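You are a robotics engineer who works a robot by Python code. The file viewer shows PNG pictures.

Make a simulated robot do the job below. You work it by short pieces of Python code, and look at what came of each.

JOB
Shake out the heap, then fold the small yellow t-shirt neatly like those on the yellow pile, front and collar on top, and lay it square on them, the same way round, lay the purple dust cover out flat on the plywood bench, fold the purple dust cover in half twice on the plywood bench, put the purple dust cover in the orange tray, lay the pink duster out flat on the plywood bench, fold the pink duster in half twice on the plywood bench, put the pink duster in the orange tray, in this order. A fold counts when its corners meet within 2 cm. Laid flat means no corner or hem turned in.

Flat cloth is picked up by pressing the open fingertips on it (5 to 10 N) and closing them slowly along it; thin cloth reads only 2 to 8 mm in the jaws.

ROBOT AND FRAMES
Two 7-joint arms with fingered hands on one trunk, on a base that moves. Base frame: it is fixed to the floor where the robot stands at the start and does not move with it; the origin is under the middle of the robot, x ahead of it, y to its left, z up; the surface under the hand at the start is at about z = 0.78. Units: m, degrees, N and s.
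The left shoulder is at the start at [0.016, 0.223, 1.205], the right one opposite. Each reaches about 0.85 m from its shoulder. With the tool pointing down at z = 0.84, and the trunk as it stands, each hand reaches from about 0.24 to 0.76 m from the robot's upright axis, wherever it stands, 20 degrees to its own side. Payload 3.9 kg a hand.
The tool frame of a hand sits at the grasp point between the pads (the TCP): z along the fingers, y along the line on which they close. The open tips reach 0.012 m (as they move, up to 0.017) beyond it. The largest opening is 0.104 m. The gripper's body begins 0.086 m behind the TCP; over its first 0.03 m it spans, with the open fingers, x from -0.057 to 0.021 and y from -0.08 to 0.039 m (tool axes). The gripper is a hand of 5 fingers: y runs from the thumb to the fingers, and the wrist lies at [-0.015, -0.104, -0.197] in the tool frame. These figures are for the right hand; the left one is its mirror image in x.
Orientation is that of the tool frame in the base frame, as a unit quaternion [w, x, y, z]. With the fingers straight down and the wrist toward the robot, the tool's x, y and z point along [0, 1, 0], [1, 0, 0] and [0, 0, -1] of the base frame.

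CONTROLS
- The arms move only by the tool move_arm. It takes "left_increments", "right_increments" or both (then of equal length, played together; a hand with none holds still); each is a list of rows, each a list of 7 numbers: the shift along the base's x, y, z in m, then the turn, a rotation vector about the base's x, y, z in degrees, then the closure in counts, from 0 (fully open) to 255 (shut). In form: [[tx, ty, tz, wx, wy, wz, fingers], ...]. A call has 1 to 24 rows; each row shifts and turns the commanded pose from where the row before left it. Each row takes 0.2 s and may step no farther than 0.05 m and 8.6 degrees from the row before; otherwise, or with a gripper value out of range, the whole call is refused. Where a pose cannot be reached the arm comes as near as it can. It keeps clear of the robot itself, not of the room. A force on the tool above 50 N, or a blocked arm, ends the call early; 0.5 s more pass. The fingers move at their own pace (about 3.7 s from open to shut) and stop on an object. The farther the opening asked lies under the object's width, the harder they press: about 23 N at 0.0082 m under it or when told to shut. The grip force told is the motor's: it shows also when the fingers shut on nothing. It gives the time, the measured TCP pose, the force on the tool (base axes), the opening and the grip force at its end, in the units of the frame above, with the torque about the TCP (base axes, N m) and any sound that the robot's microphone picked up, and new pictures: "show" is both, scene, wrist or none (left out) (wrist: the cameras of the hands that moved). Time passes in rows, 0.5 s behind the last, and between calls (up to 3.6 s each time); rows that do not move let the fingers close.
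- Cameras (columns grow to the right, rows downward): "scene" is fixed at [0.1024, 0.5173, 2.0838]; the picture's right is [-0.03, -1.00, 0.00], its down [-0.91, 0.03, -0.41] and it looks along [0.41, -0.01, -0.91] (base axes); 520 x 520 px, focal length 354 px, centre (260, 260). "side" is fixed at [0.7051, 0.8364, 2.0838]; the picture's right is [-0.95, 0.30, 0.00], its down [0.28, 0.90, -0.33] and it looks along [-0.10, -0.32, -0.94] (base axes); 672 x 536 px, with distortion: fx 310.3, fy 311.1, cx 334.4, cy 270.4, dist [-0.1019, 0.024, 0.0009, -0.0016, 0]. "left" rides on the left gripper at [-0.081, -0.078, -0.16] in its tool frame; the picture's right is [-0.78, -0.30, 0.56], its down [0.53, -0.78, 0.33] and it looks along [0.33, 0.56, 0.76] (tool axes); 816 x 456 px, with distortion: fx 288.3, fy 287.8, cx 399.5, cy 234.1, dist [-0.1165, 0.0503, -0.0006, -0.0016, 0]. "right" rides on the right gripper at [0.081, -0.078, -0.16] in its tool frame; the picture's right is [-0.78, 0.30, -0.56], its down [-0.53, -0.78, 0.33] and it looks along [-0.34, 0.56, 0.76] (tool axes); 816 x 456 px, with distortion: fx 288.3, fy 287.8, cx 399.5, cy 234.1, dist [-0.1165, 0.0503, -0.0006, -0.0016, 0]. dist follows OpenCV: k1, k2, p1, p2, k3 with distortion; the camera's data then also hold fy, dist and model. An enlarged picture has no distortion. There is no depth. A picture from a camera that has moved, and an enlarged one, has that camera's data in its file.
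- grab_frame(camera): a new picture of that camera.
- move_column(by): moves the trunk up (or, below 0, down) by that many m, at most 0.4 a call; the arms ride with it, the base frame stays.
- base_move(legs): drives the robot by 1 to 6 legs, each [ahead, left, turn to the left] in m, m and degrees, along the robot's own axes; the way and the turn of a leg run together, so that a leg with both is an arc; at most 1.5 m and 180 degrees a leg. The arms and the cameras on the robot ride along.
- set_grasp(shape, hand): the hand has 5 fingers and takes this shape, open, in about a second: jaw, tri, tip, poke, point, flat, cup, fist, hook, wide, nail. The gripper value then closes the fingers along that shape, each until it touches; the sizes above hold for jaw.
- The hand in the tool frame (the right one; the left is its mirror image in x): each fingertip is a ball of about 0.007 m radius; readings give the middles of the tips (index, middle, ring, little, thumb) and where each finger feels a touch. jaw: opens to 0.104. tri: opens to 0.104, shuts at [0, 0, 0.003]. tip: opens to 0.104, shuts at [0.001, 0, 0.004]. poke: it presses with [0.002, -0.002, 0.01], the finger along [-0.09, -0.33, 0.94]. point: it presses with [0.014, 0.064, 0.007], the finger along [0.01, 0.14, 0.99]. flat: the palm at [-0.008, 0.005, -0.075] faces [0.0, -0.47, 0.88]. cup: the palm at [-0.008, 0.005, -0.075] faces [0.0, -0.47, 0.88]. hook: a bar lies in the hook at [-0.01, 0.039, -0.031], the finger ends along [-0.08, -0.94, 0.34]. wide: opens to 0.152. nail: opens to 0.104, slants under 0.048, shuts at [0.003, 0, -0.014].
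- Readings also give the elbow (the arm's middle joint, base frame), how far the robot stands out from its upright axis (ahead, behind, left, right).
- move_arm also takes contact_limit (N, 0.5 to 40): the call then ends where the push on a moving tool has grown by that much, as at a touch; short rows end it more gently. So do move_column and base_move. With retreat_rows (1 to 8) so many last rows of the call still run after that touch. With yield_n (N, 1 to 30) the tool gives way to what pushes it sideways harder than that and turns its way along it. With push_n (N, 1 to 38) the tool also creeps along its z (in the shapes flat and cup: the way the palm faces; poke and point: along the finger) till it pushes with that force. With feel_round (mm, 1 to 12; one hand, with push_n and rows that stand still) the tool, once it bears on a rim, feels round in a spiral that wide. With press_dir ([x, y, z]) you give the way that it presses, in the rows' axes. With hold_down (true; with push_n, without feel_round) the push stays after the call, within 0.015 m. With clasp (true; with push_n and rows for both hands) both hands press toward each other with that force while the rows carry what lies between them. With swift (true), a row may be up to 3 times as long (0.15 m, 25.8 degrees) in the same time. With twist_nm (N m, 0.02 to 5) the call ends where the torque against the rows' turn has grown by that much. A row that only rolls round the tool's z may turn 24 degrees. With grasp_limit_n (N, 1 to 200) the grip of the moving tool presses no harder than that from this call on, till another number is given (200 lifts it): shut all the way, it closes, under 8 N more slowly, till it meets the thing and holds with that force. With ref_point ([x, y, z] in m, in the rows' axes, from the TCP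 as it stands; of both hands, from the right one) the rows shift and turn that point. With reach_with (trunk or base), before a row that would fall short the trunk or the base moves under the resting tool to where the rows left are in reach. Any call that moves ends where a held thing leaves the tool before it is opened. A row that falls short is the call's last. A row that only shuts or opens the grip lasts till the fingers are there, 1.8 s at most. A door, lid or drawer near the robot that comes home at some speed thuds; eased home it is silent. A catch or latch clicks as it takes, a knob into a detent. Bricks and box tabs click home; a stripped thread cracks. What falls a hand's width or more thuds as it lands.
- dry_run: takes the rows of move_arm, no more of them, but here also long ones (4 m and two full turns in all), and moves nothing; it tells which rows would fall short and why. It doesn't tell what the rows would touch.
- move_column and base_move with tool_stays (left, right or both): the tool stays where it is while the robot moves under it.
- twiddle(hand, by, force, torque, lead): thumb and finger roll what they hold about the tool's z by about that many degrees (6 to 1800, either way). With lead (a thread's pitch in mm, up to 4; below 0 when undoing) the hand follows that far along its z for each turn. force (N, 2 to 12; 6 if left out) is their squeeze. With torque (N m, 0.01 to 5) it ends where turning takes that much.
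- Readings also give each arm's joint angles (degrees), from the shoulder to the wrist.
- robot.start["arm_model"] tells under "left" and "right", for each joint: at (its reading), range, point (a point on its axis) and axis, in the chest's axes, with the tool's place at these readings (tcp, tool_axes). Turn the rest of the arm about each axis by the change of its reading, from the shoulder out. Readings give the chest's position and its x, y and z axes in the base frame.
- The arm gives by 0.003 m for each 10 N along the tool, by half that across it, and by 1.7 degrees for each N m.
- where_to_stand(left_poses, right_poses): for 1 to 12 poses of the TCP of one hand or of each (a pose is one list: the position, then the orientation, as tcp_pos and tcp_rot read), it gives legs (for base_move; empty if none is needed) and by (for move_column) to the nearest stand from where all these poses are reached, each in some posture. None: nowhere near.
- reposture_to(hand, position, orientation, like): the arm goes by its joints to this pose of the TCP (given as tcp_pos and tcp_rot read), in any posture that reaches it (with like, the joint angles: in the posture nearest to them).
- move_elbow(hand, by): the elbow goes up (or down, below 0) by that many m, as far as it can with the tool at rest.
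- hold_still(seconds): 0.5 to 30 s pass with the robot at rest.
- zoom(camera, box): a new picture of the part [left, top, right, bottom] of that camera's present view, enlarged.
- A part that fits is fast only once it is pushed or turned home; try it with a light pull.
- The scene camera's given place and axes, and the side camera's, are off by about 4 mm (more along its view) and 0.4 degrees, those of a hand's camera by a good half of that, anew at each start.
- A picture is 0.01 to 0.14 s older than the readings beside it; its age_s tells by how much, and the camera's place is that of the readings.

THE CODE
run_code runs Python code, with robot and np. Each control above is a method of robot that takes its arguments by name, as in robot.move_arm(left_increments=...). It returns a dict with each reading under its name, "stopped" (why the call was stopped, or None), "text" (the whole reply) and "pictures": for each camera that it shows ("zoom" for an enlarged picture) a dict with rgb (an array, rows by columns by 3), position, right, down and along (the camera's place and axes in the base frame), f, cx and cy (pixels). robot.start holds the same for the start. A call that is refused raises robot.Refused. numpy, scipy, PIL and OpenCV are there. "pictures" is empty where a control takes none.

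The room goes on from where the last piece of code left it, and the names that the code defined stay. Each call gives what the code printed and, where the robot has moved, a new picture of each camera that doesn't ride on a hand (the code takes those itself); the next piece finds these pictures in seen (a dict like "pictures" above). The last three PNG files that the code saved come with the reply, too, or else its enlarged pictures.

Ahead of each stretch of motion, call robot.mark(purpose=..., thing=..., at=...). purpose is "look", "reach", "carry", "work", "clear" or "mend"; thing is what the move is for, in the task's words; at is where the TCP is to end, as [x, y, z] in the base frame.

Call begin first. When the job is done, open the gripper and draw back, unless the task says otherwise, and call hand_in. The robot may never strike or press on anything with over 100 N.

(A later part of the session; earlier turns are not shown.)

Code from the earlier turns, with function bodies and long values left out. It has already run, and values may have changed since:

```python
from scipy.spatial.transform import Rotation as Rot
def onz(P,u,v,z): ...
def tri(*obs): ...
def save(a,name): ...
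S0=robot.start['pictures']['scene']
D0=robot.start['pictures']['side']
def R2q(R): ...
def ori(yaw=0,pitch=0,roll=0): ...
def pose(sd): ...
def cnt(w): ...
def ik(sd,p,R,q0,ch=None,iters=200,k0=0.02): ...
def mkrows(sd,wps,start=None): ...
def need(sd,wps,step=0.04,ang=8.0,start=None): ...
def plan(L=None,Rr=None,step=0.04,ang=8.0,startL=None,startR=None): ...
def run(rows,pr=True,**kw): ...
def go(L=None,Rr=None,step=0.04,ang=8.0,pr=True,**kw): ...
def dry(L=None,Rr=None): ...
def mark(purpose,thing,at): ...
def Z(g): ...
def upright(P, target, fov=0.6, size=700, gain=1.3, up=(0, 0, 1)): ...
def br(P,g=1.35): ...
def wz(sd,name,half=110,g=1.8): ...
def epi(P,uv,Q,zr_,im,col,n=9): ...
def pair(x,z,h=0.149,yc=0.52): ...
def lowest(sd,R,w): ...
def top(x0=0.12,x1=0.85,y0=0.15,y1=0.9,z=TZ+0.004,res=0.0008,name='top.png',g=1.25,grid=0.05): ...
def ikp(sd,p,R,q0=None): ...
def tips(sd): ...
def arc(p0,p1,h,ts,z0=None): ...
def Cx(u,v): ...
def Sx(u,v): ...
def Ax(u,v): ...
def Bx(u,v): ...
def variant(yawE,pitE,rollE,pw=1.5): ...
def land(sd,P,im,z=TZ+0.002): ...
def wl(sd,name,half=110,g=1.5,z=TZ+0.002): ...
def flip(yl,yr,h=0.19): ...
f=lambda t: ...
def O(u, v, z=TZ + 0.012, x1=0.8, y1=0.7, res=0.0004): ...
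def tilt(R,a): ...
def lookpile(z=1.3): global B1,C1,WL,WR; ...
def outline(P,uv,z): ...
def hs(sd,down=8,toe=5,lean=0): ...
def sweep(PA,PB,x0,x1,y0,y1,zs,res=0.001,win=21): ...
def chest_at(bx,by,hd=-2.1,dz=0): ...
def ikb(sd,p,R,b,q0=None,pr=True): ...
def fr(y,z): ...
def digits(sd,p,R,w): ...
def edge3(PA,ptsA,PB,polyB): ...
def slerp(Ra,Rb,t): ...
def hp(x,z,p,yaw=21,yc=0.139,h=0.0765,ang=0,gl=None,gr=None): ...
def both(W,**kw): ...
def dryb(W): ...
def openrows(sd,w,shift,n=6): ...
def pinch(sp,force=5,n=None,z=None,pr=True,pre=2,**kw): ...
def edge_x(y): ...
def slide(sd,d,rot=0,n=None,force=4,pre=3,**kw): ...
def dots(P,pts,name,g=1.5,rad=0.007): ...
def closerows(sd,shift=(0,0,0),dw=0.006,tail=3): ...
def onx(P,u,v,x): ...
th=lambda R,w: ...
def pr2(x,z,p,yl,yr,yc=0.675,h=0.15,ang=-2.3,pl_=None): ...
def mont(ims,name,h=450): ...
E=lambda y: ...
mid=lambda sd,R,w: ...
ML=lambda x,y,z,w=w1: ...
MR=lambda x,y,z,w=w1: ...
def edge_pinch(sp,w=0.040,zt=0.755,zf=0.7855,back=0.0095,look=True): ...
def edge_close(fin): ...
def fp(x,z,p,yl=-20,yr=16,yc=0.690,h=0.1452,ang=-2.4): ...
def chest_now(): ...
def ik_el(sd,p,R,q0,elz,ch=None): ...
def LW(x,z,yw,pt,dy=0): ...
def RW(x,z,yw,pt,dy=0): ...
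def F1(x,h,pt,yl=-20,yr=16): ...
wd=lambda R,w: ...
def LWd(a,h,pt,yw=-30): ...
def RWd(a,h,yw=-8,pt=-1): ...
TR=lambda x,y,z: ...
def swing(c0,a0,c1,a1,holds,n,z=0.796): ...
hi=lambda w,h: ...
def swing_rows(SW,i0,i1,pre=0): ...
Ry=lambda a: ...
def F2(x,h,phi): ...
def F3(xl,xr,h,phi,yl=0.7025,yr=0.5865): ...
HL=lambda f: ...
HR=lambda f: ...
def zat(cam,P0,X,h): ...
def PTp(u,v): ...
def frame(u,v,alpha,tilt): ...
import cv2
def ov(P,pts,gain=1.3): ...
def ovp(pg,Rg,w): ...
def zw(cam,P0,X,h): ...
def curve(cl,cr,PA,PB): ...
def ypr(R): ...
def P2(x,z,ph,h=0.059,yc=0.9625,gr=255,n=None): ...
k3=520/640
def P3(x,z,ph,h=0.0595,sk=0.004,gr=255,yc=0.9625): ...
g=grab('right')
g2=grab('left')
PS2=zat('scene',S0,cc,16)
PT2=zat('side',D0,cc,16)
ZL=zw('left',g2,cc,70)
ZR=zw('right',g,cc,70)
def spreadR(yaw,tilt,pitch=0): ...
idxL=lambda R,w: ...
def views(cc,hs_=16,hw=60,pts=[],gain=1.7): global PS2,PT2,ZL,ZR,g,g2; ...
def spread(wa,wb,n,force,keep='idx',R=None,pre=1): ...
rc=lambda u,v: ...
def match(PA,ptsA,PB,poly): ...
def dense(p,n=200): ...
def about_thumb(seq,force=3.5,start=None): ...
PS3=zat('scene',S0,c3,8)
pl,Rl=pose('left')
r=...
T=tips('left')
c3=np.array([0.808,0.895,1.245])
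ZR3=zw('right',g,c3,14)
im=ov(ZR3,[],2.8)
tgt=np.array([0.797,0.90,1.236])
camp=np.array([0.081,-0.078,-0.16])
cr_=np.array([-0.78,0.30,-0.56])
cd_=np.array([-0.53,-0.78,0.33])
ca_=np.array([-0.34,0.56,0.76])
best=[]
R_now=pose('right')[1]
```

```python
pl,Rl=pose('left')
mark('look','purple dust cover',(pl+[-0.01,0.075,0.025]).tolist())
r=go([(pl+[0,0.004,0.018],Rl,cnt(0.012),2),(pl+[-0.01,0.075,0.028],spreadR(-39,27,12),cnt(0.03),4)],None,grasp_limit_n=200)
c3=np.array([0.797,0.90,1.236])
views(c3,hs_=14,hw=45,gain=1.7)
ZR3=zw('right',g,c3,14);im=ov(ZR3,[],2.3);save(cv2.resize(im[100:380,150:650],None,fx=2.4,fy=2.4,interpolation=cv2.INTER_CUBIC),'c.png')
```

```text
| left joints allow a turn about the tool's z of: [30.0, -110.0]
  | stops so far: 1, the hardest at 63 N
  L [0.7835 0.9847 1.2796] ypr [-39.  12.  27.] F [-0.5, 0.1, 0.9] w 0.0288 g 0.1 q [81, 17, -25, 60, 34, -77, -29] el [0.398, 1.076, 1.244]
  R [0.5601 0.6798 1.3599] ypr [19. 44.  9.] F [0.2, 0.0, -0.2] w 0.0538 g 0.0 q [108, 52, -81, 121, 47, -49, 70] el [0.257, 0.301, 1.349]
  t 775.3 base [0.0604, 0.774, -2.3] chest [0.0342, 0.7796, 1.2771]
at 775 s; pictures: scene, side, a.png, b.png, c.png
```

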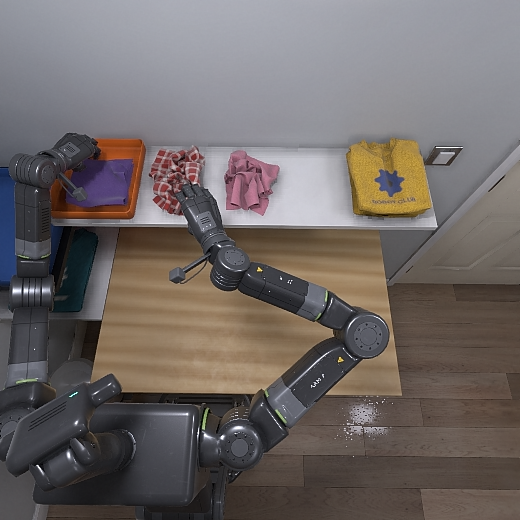

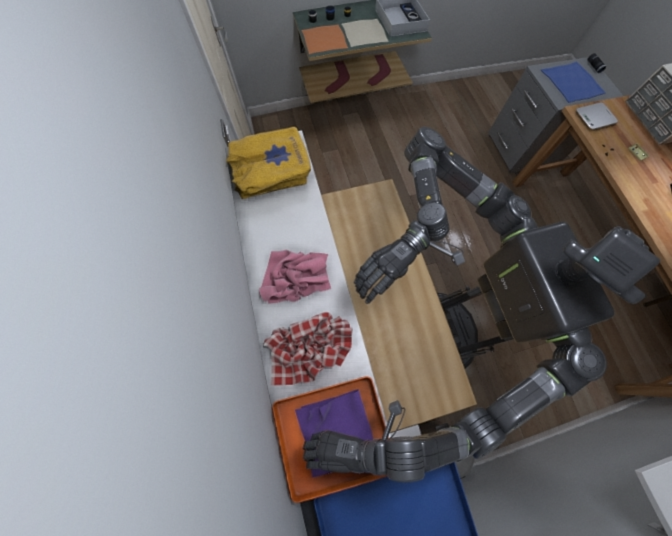

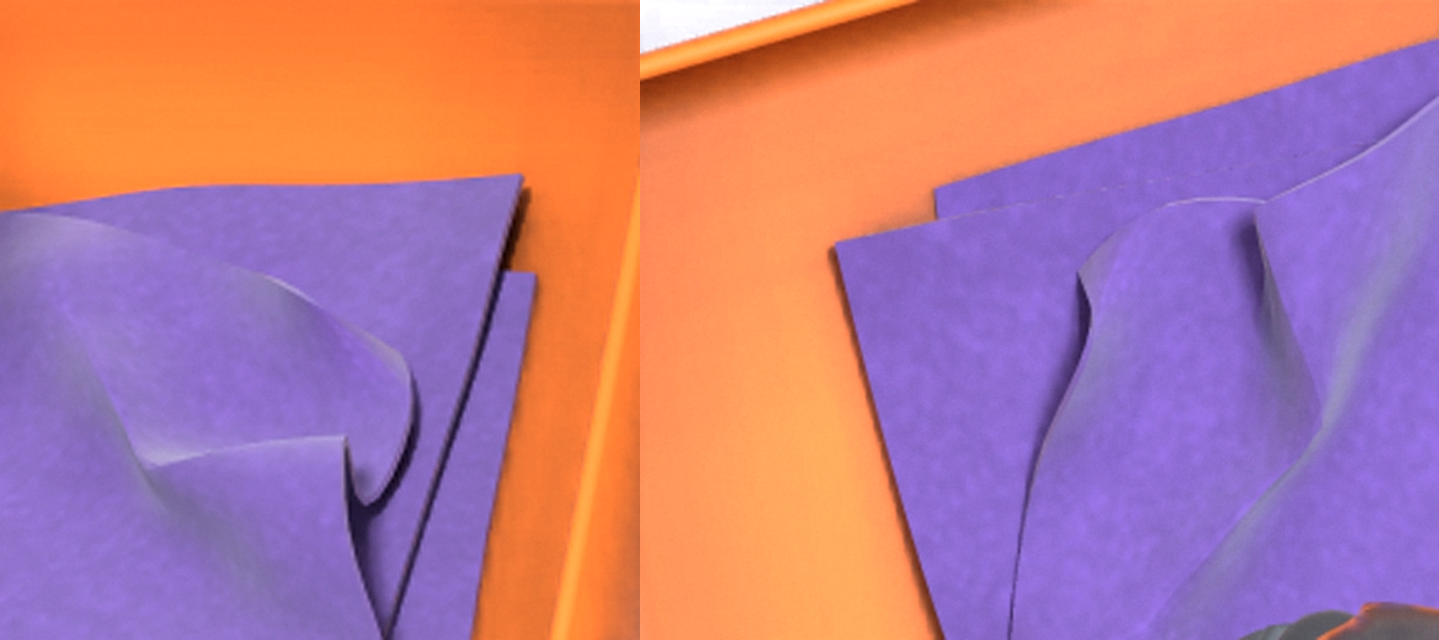

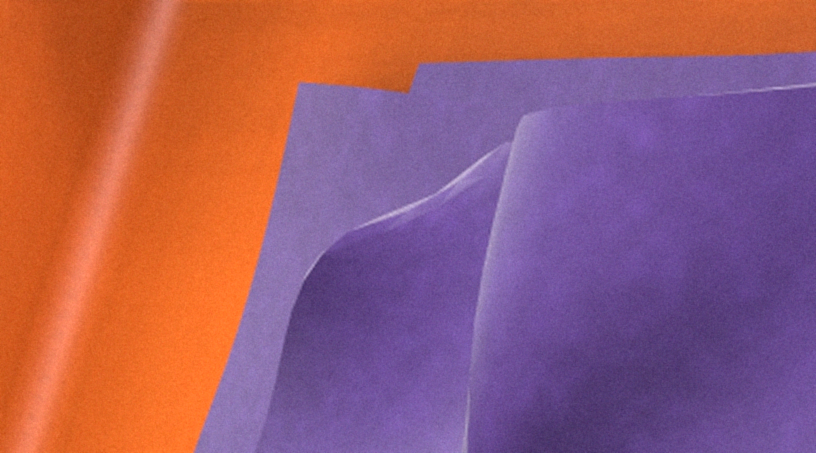

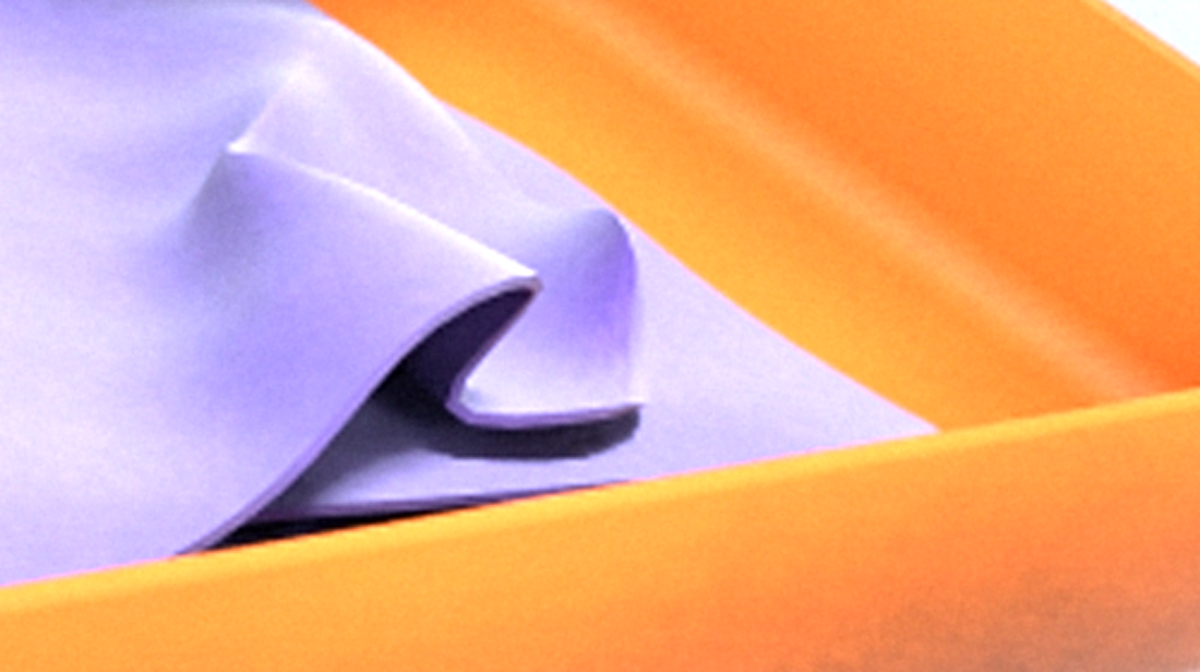

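```python
c4=np.array([0.745,0.89,1.236])
ZR4=zw('right',g,c4,14);PT4=zat('side',D0,c4,30);PS4=zat('scene',S0,c4,26)
save(ov(ZR4,[],2.2),'c.png');mont([ov(PS4,[],1.8),ov(PT4,[],1.9)],'a.png',h=640)
print('point',tri((ZR3,*rc(645,403)),(PT2,*PTp(1080,272)),(PS2,407*k3,360*k3)))
print('ridge',tri((ZR3,*rc(538,283)),(PT2,*PTp(1256,212)),(PS2,346*k3,437*k3)))
print('A',tri((ZL,300,83),(PT2,*PTp(835,243)),(PS2,523*k3,175*k3)))
print('B',tri((ZL,419,64),(PT2,*PTp(935,188)),(PS2,536*k3,273*k3)))
print('valley',tri((ZR3,*rc(465,415)),(PS2,365*k3,505*k3)))
print('peak',tri((ZR3,*rc(612,210)),(PT2,*PTp(1045,440)),(PS2,275*k3,278*k3)))
```

```text
point (array([0.7917, 0.8919, 1.2324]), [0.0005, 0.0031, 0.0027])
ridge (array([0.7633, 0.891 , 1.2498]), [0.0008, 0.0031, 0.0024])
A (array([0.8265, 0.8794, 1.2329]), [0.0032, 0.0023, 0.0035])
B (array([0.8108, 0.8768, 1.229 ]), [0.0032, 0.0024, 0.0035])
valley (array([0.7638, 0.8911, 1.2354]), [0.0001, 0.0001])
peak (array([0.802 , 0.9104, 1.2409]), [0.0018, 0.0042, 0.0027])
at 775 s; pictures: c.png, a.png
```

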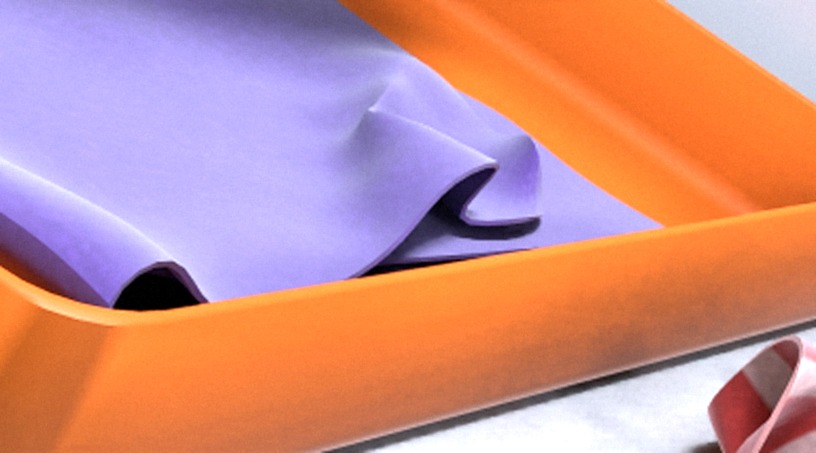

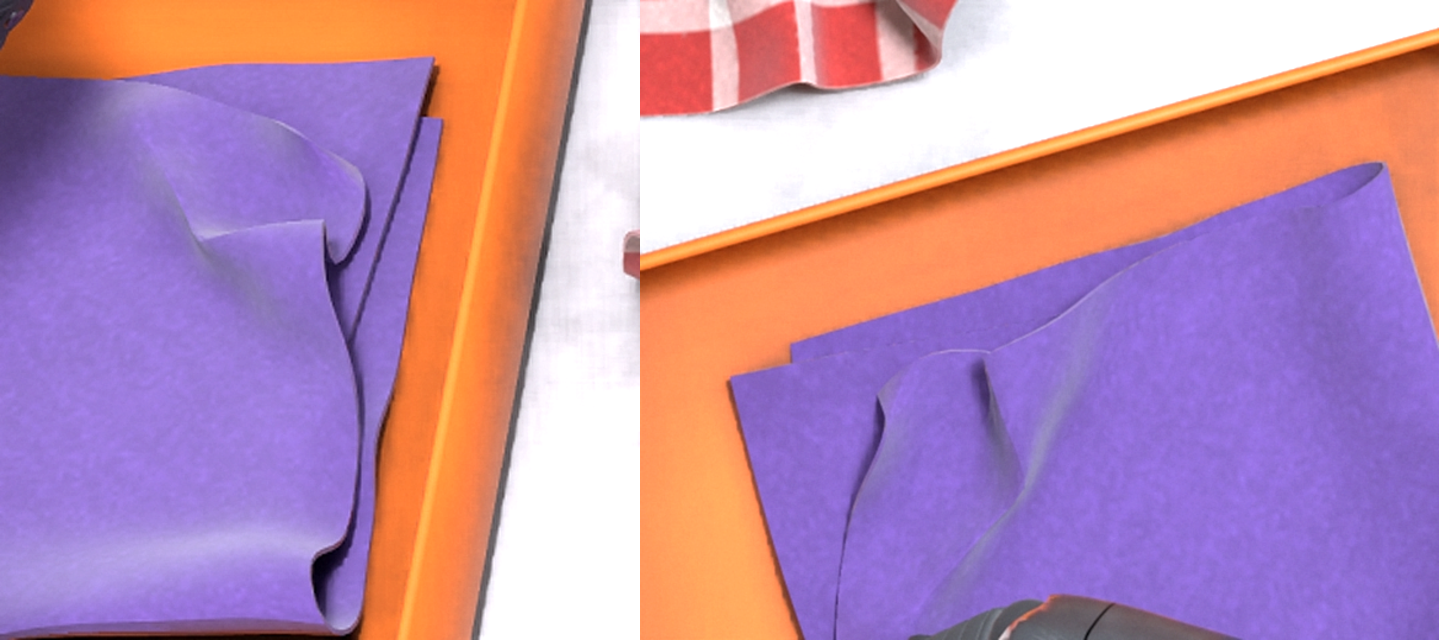

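```python
R2=spreadR(-21,27,1.3);w1=0.062
tip2=np.array([0.787,0.8995,1.2365]);p2=tip2-idxL(R2,w1);print(p2);digits('left',p2,R2,w1)
mark('mend','purple dust cover',p2.tolist())
r=go([(p2+[0,0.004,0.034],R2,cnt(w1),7),(p2+[0,0,0.016],R2,cnt(w1),2),(p2+[0,0,0.002],R2,cnt(w1),3)],None)
T=tips('left');print(T)
views(c3,hs_=18,hw=70,gain=1.7)
```

```text
[0.7527 0.9165 1.2419]
   idx [0.787 0.9   1.236]   mid [0.792 0.914 1.244]   ring [0.797 0.926 1.255]   lit [0.799 0.933 1.275]   th [0.718 0.931 1.238]   ringPIP [0.802 0.907 1.293]   litPIP [0.802 0.917 1.308]   thIP [0.699 0.926 1.26 ]   thB [0.687 0.917 1.285]   wrist [0.624 0.884 1.422]   cam [0.626 0.81  1.346]
  | left joints allow a turn about the tool's z of: [40.0, -80.0]
  | stops so far: 1, the hardest at 63 N
  L [0.7528 0.9153 1.2441] ypr [-21.   1.  27.] F [-0.2, 0.1, 1.1] w 0.0614 g 0.1 q [83, 6, -35, 56, 17, -91, -6] el [0.408, 1.011, 1.255]
  R [0.5602 0.6792 1.3599] ypr [19. 44.  9.] F [0.4, -0.2, -0.8] w 0.0538 g 0.1 q [108, 52, -81, 121, 47, -49, 70] el [0.257, 0.301, 1.349]
  t 778.1 base [0.0604, 0.774, -2.3] chest [0.0342, 0.7791, 1.2771]
[[0.7874 0.8987 1.238 ]
 [0.7926 0.9132 1.246 ]
 [0.7975 0.9259 1.2563]
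 [0.8023 0.9319 1.2757]
 [0.7171 0.9298 1.2406]]
at 778 s; pictures: scene, side, a.png, b.png, c.png
```

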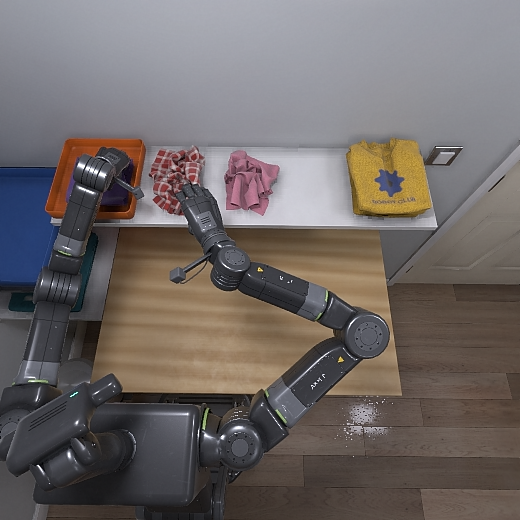

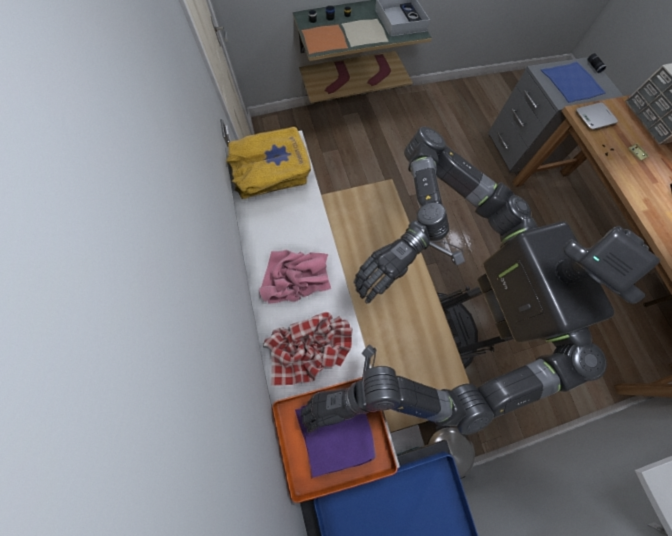

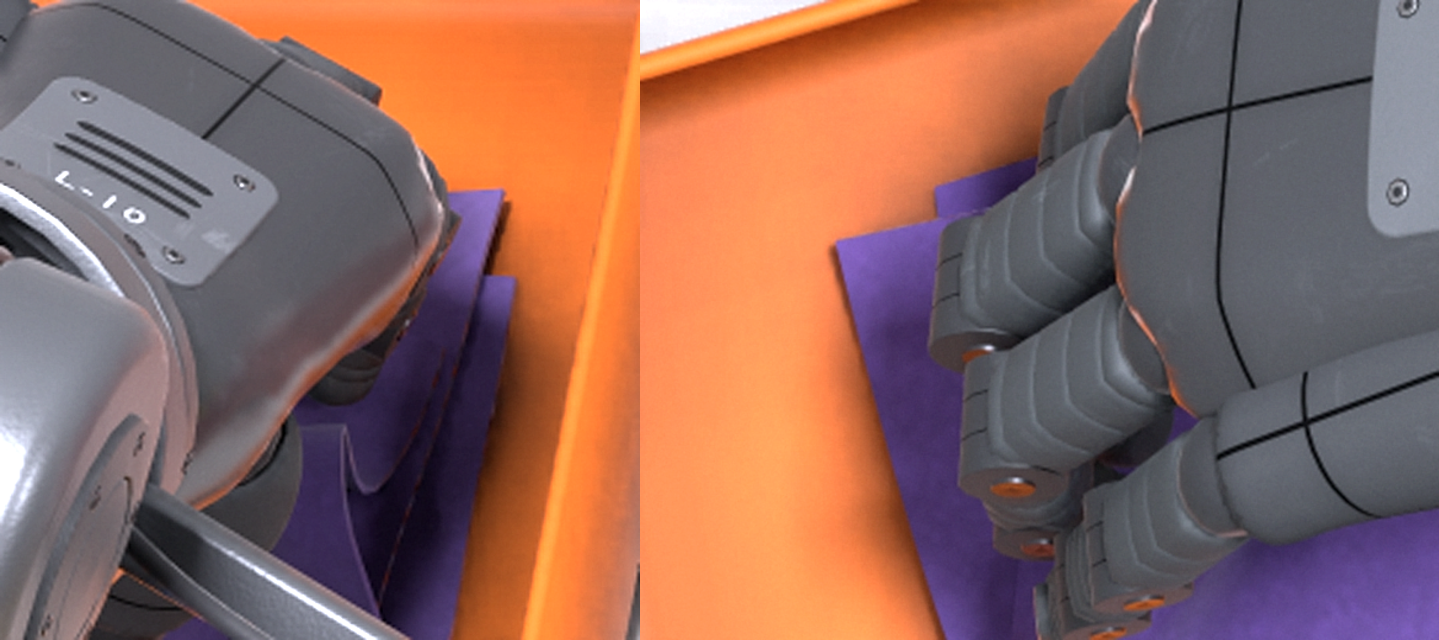

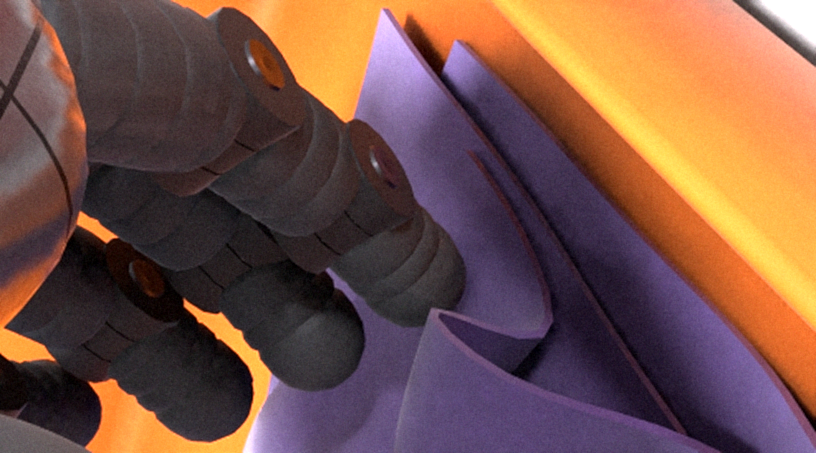

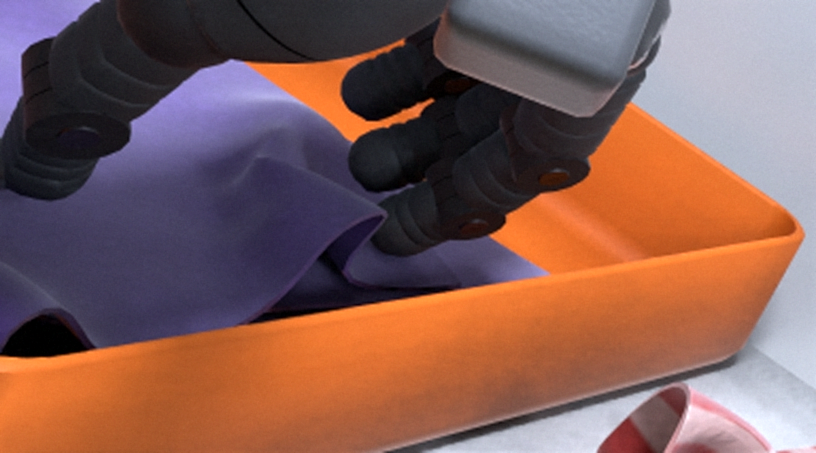

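```python
print('tip',tri((ZL,470,150),(PS2,441*k3,362*k3),(ZR,456,268)),onz(ZL,470,150,1.2335))
print('A',tri((ZL,385,8),(PS2,503*k3,189*k3)),onz(ZL,385,8,1.233))
ZL3=zw('left',g2,np.array([0.80,0.887,1.233]),35);save(ov(ZL3,[],2.2),'b.png')
```

```text
tip (array([0.7863, 0.8815, 1.2382]), [0.001, 0.0017, 0.001]) [0.7939 0.8859 1.2335]
A (array([0.8261, 0.8775, 1.2338]), [0.002, 0.002]) [0.8279 0.8803 1.233 ]
at 778 s; pictures: b.png
```

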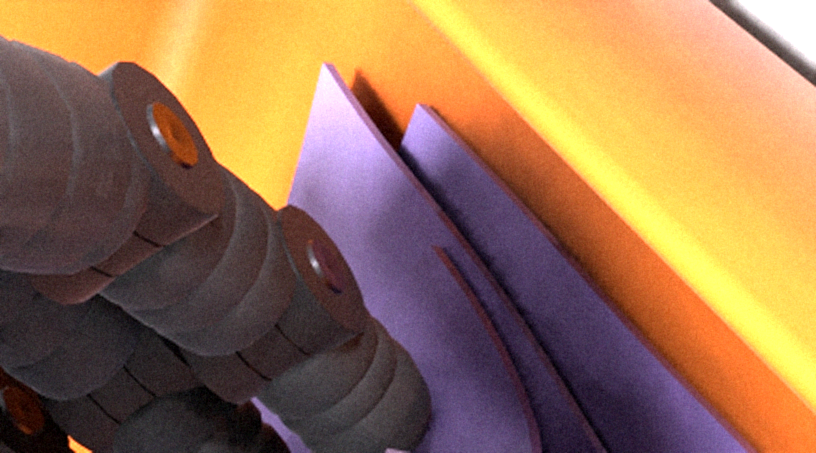

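```python
def about_thumb2(seq,start,force=4):
    Ra=spreadR(start[0],27,start[1]);wa=start[2];rows=[]
    for yw,pit,w in seq:
        Rb=spreadR(yw,27,pit);d=th(Ra,wa)-th(Rb,w);rv=Rot.from_matrix(Rb@Ra.T).as_rotvec(degrees=True)
        rows.append([*d,*rv,cnt(w)]);Ra,wa=Rb,w
    return run({'left_increments':rows},push_n=force,press_dir=[0,0,-1])
seq=[(-21,2.6,0.062)]*5+[(-21+5*i/7,2.6-0.9*i/7,0.062+0.028*i/7) for i in range(1,8)]
r=about_thumb2(seq,(-21,1.3,0.062))
T=tips('left');print(T)
c3=np.array([0.80,0.895,1.236]);views(c3,hs_=18,hw=80,gain=1.7)
```

```text
| left joints allow a turn about the tool's z of: [30.0, -60.0]
  | stops so far: 1, the hardest at 63 N
  L [0.7675 0.9135 1.2403] ypr [-16.   2.  27.] F [0.0, -0.2, 4.5] w 0.095 g 12.5 q [85, 3, -36, 49, 14, -88, -2] el [0.408, 0.995, 1.267]
  R [0.5601 0.6786 1.3597] ypr [19. 44.  9.] F [0.4, -0.2, -0.8] w 0.0538 g 0.2 q [108, 52, -81, 121, 47, -49, 70] el [0.258, 0.301, 1.348]
  t 781.1 base [0.0604, 0.774, -2.3] chest [0.0337, 0.7785, 1.2771]
[[0.8179 0.8959 1.2351]
 [0.8194 0.9104 1.2435]
 [0.8212 0.9235 1.2542]
 [0.821  0.9303 1.274 ]
 [0.7173 0.9293 1.2362]]
at 782 s; pictures: scene, side, a.png, b.png, c.png
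```

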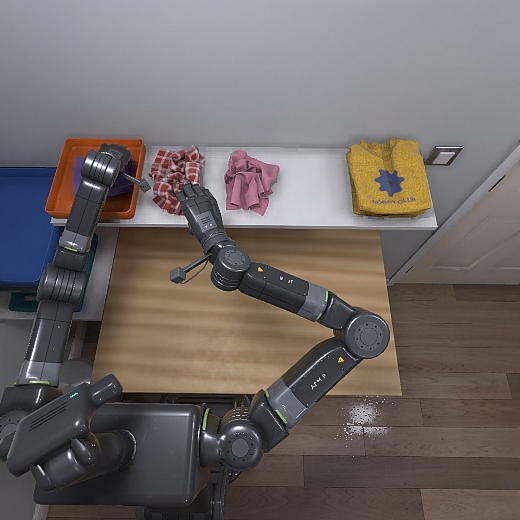

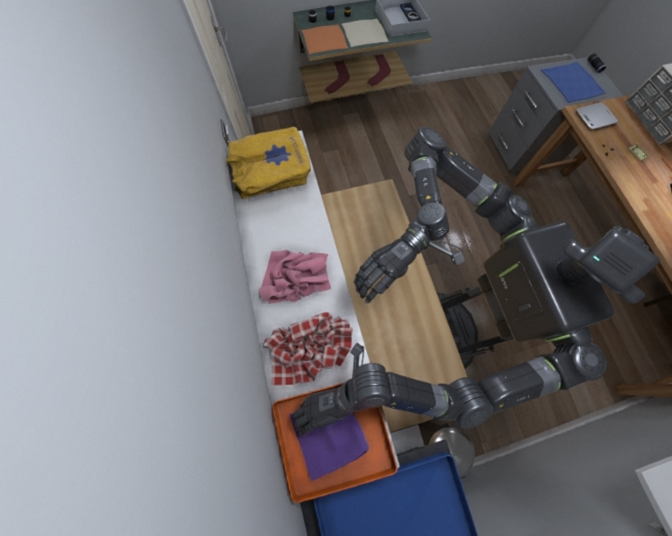

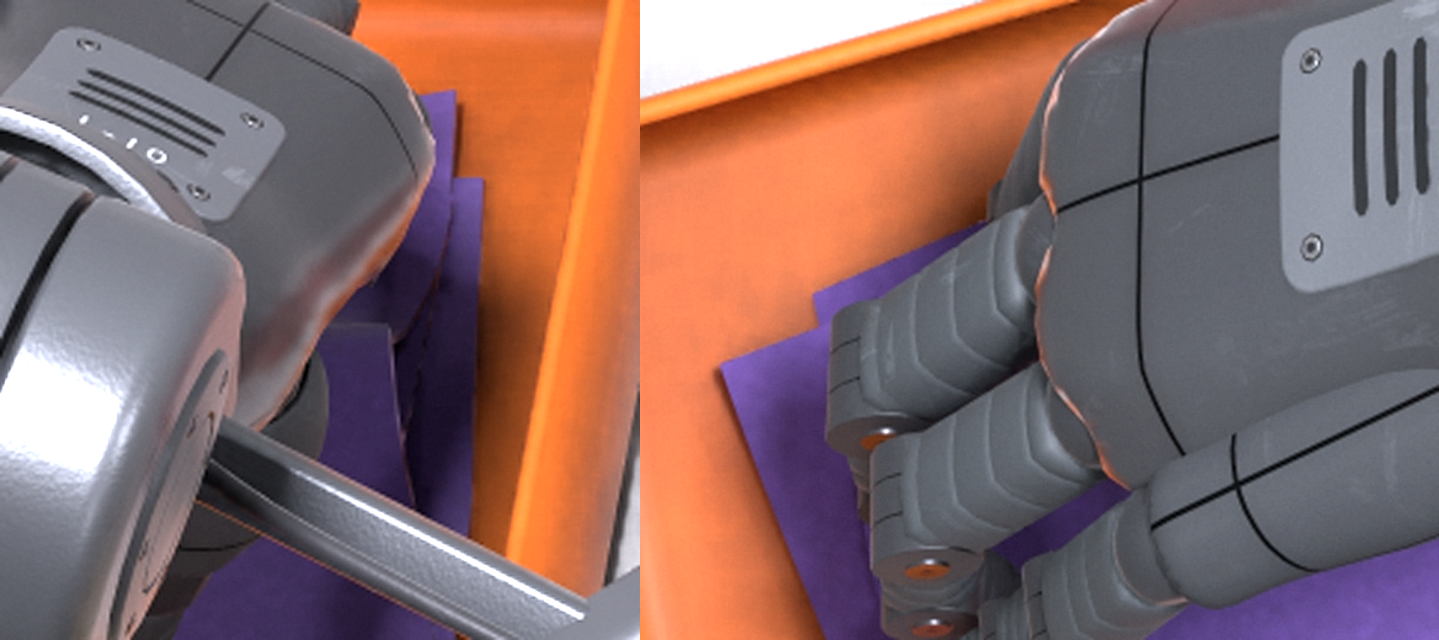

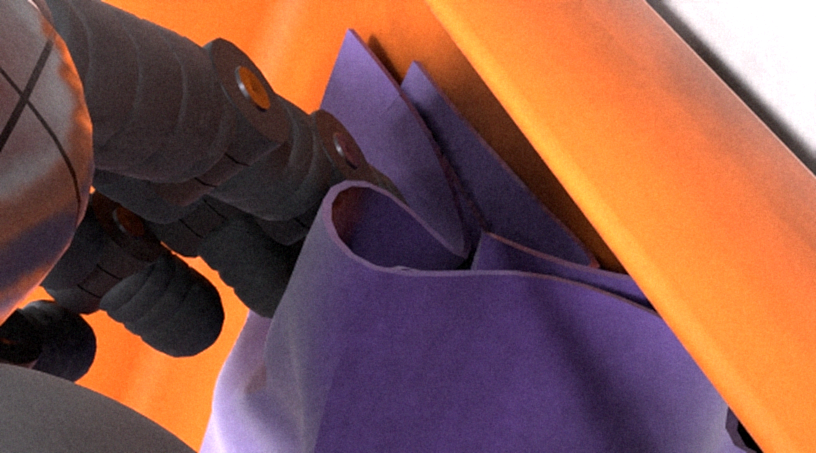

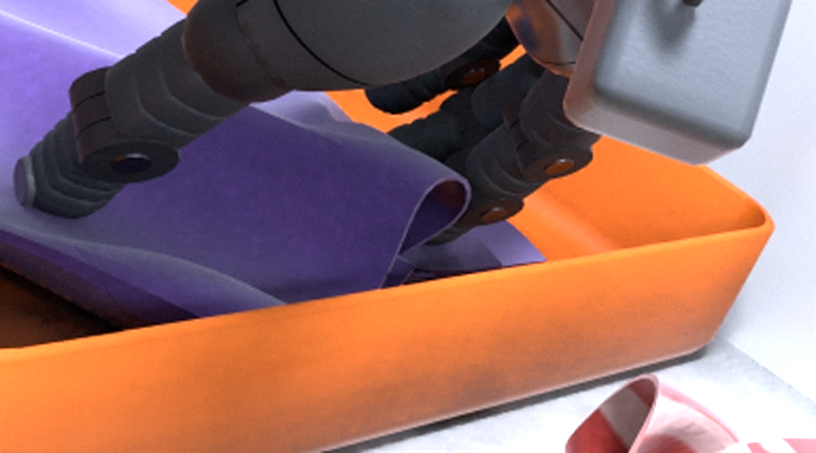

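```python
print('\n'.join(l for l in r['text'].split('\n') if l.startswith('left')))
c=np.array([0.76,0.96,1.24])
PS=zat('scene',S0,c,48);PT=zat('side',D0,c,48)
mont([PS['rgb']*1.5,PT['rgb']*1.7],'a.png',h=640)
ZR4=zw('right',g,np.array([0.76,0.92,1.236]),55);save(ov(ZR4,[],2.0),'c.png');save(ov(g2,[],1.5),'b.png')
print('A',onz(PT2,*PTp(721,366),1.233),'B',onz(PT2,*PTp(814,293),1.229))
```

```text
left_tcp_pos: [0.7675, 0.9135, 1.2403]
left_tcp_rot: [-0.129, 0.774, 0.589, 0.194]
left_wrist_force: [0.0, -0.2, 4.5]
left_ft_torque: [-0.11, -0.08, -0.04]
left_width: 0.095
left_gripper_force: 12.5
left_shape: jaw
left_fingertips: [[-0.0059, 0.0531, 0.0046], [0.0108, 0.0508, 0.0035], [0.0273, 0.0493, -0.0002], [0.0421, 0.0478, -0.0149], [0.0002, -0.0527, 0.003]]
left_joint angles: [85.4, 3.3, -36.1, 48.6, 14.1, -87.6, -2.3]
left_elbow: [0.408, 0.995, 1.267]
left joints allow a turn about the tool's z of: [30.0, -60.0]
A [0.8488 0.885  1.233 ] B [0.8336 0.8797 1.229 ]
at 783 s; pictures: a.png, c.png, b.png
```

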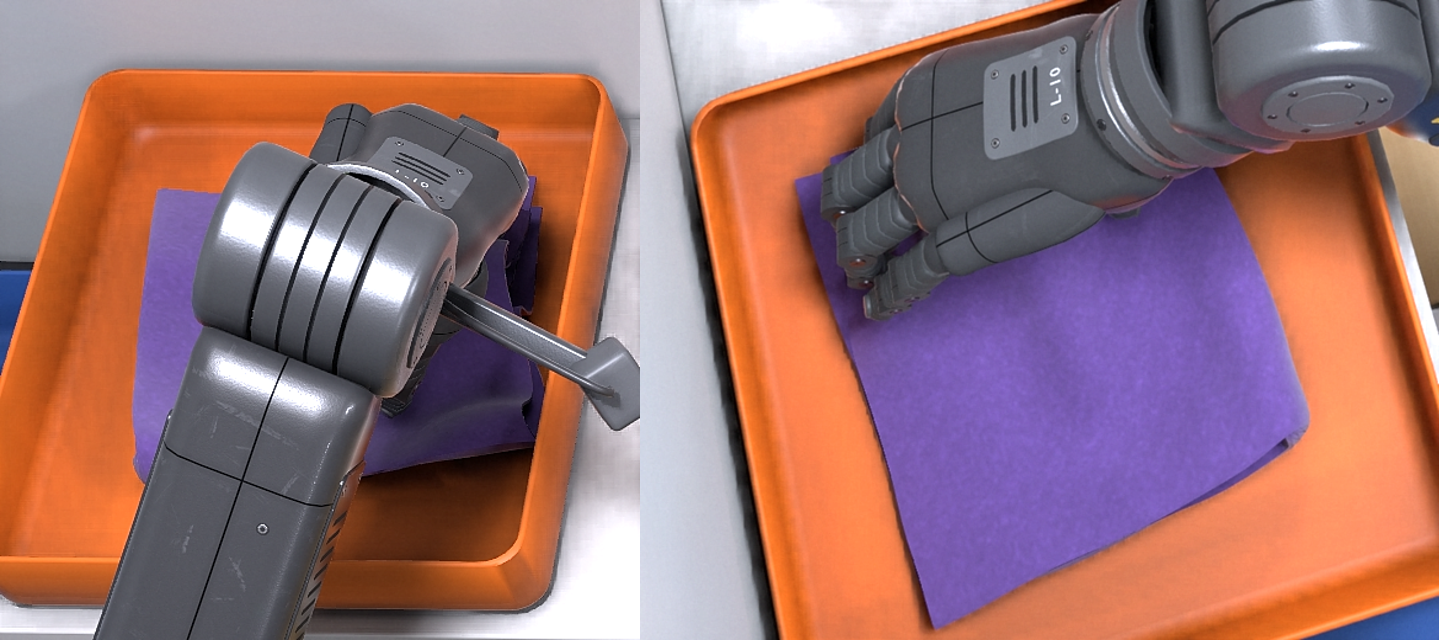

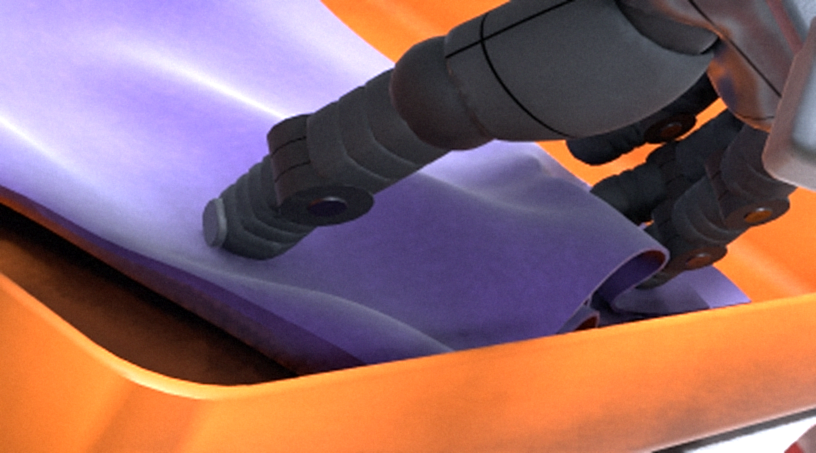

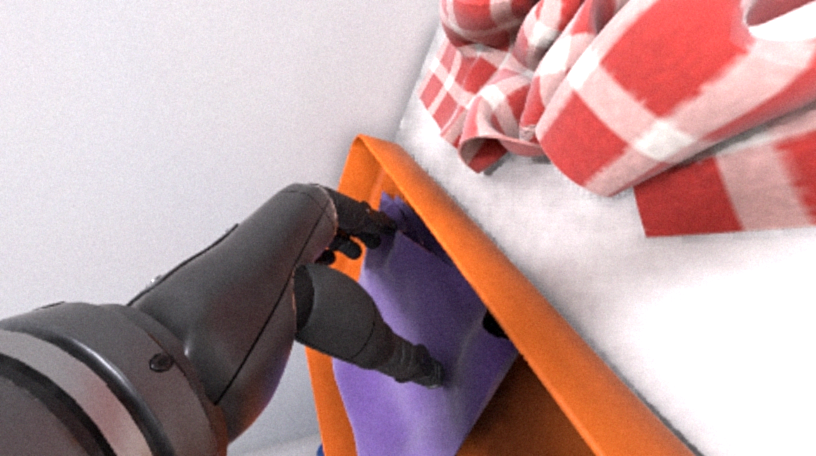

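```python
pl,Rl=pose('left');T0=tips('left')
R3=spreadR(-16,27,4);w2=0.066
p3=T0[0]+[0,0,0.022]-idxL(R3,w2)
r=go([(pl+[0,0,0.003],Rl,cnt(0.098),2),(pl+[0,0,0.022],Rl,cnt(0.098),3),(p3,R3,cnt(w2),6)],None)
T=tips('left');print(T);print([l for l in r['text'].split('\n') if 'left_ft' in l])
c3=np.array([0.81,0.895,1.236]);views(c3,hs_=22,hw=90,gain=1.7)
ZR4=zw('right',g,np.array([0.78,0.91,1.236]),45);save(ov(ZR4,[],2.0),'c.png')
```

```text
| left joints allow a turn about the tool's z of: [30.0, -50.0]
  | stops so far: 1, the hardest at 63 N
  L [0.7795 0.9128 1.258 ] ypr [-16.   4.  27.] F [-0.1, -0.1, 0.7] w 0.0672 g 0.0 q [88, 2, -36, 44, 14, -84, -3] el [0.408, 0.988, 1.284]
  R [0.5601 0.679  1.3598] ypr [19. 44.  9.] F [0.4, 0.1, -0.8] w 0.0538 g 0.2 q [108, 52, -81, 121, 47, -49, 70] el [0.257, 0.301, 1.349]
  t 785.7 base [0.0604, 0.774, -2.3] chest [0.0343, 0.7789, 1.2771]
[[0.8179 0.8985 1.2542]
 [0.8215 0.9137 1.2616]
 [0.825  0.9258 1.2735]
 [0.8279 0.9329 1.2913]
 [0.7405 0.9252 1.2522]]
['left_ft_torque: [-0.02, 0.04, 0.0]']
at 786 s; pictures: scene, side, a.png, b.png, c.png
```

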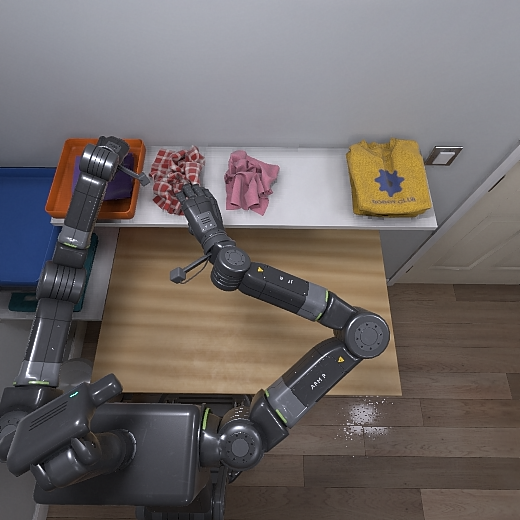

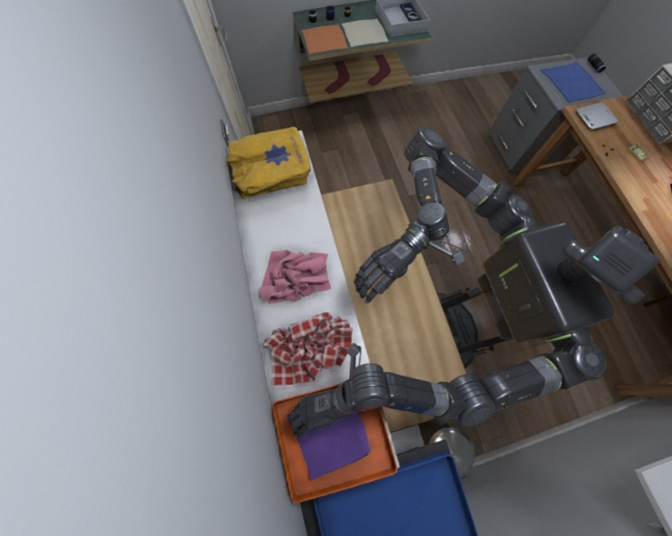

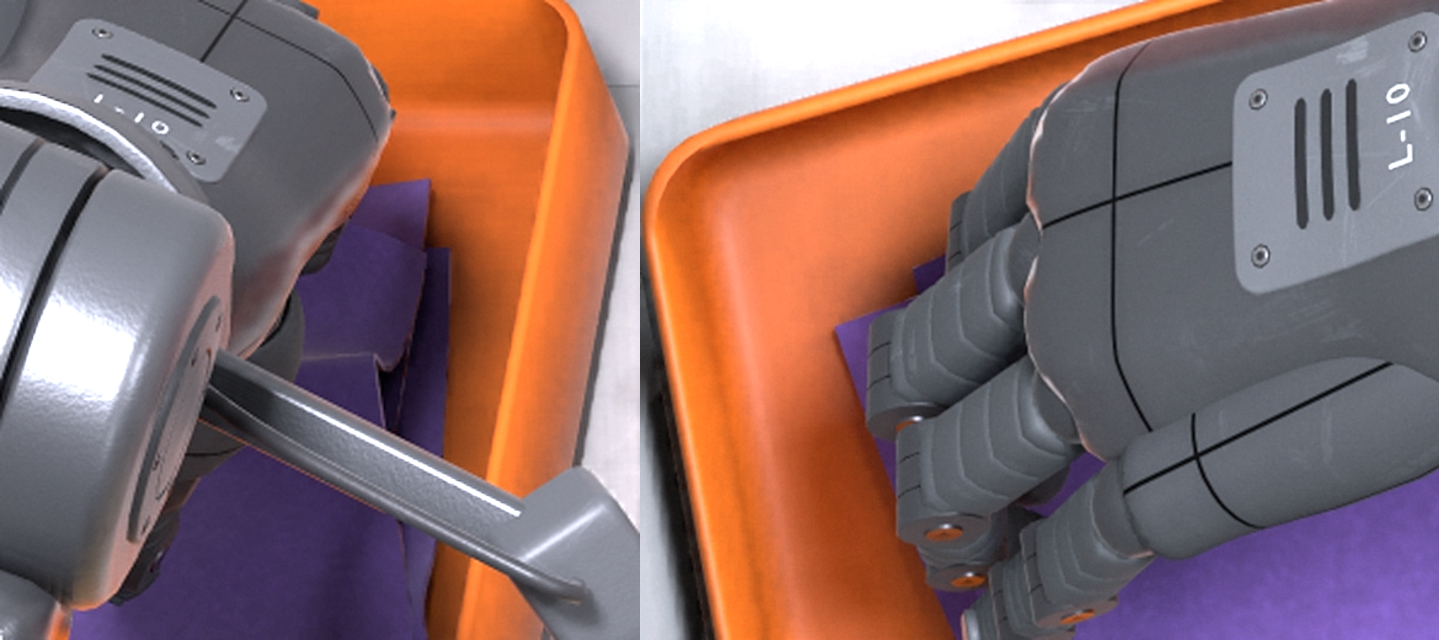

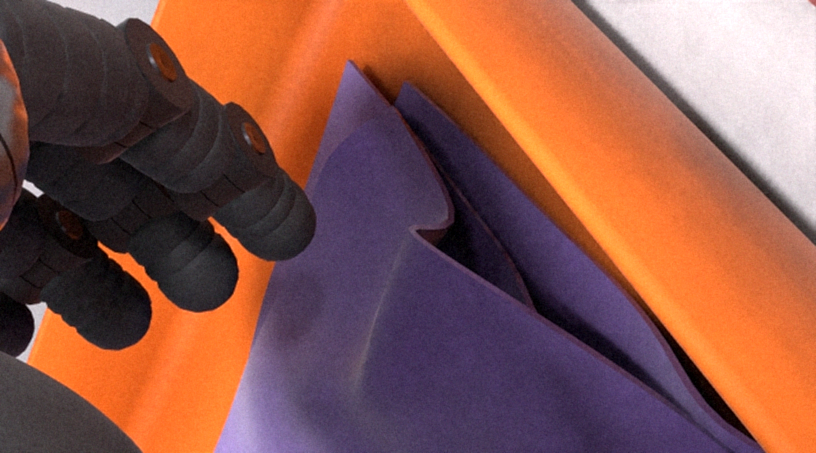

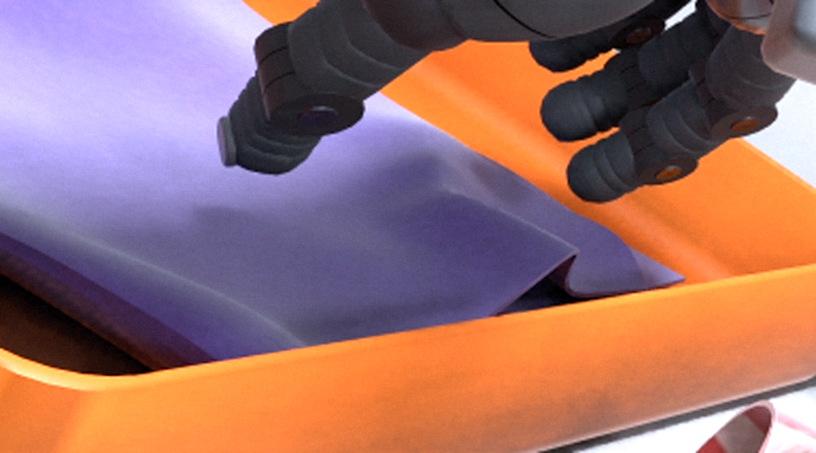

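```python
print('A',tri((ZL,350,60),(PS2,430*k3,180*k3),(PT2,*PTp(835,326)),(ZR4,683,279)))
print('B',tri((ZL,407,81),(PS2,450*k3,248*k3),(PT2,*PTp(914,268))))
print('ridge',tri((ZL,413,230),(PS2,376*k3,354*k3),(ZR4,577,252)))
cT=np.array([0.835,0.887,1.233])
ZL3=zw('left',g2,cT,35);PS3=zat('scene',S0,cT,10);ZR3=zw('right',g,cT,14)
def enh(P,gain=2.4):
    a=P['rgb'].astype(float)*gain;return np.clip(a,0,255)
save(enh(ZL3),'b.png');mont([enh(PS3,3.0)],'a.png',h=800);im=ov(ZR3,[],2.6);save(cv2.resize(im[100:380,150:650],None,fx=2.4,fy=2.4,interpolation=cv2.INTER_CUBIC),'c.png')
```

```text
A (array([0.8502, 0.8834, 1.2323]), [0.0019, 0.0028, 0.0019, 0.0015])
B (array([0.8336, 0.878 , 1.2313]), [0.0009, 0.0029, 0.002])
ridge (array([0.794 , 0.8828, 1.2466]), [0.0022, 0.0022, 0.001])
at 786 s; pictures: b.png, a.png, c.png
```

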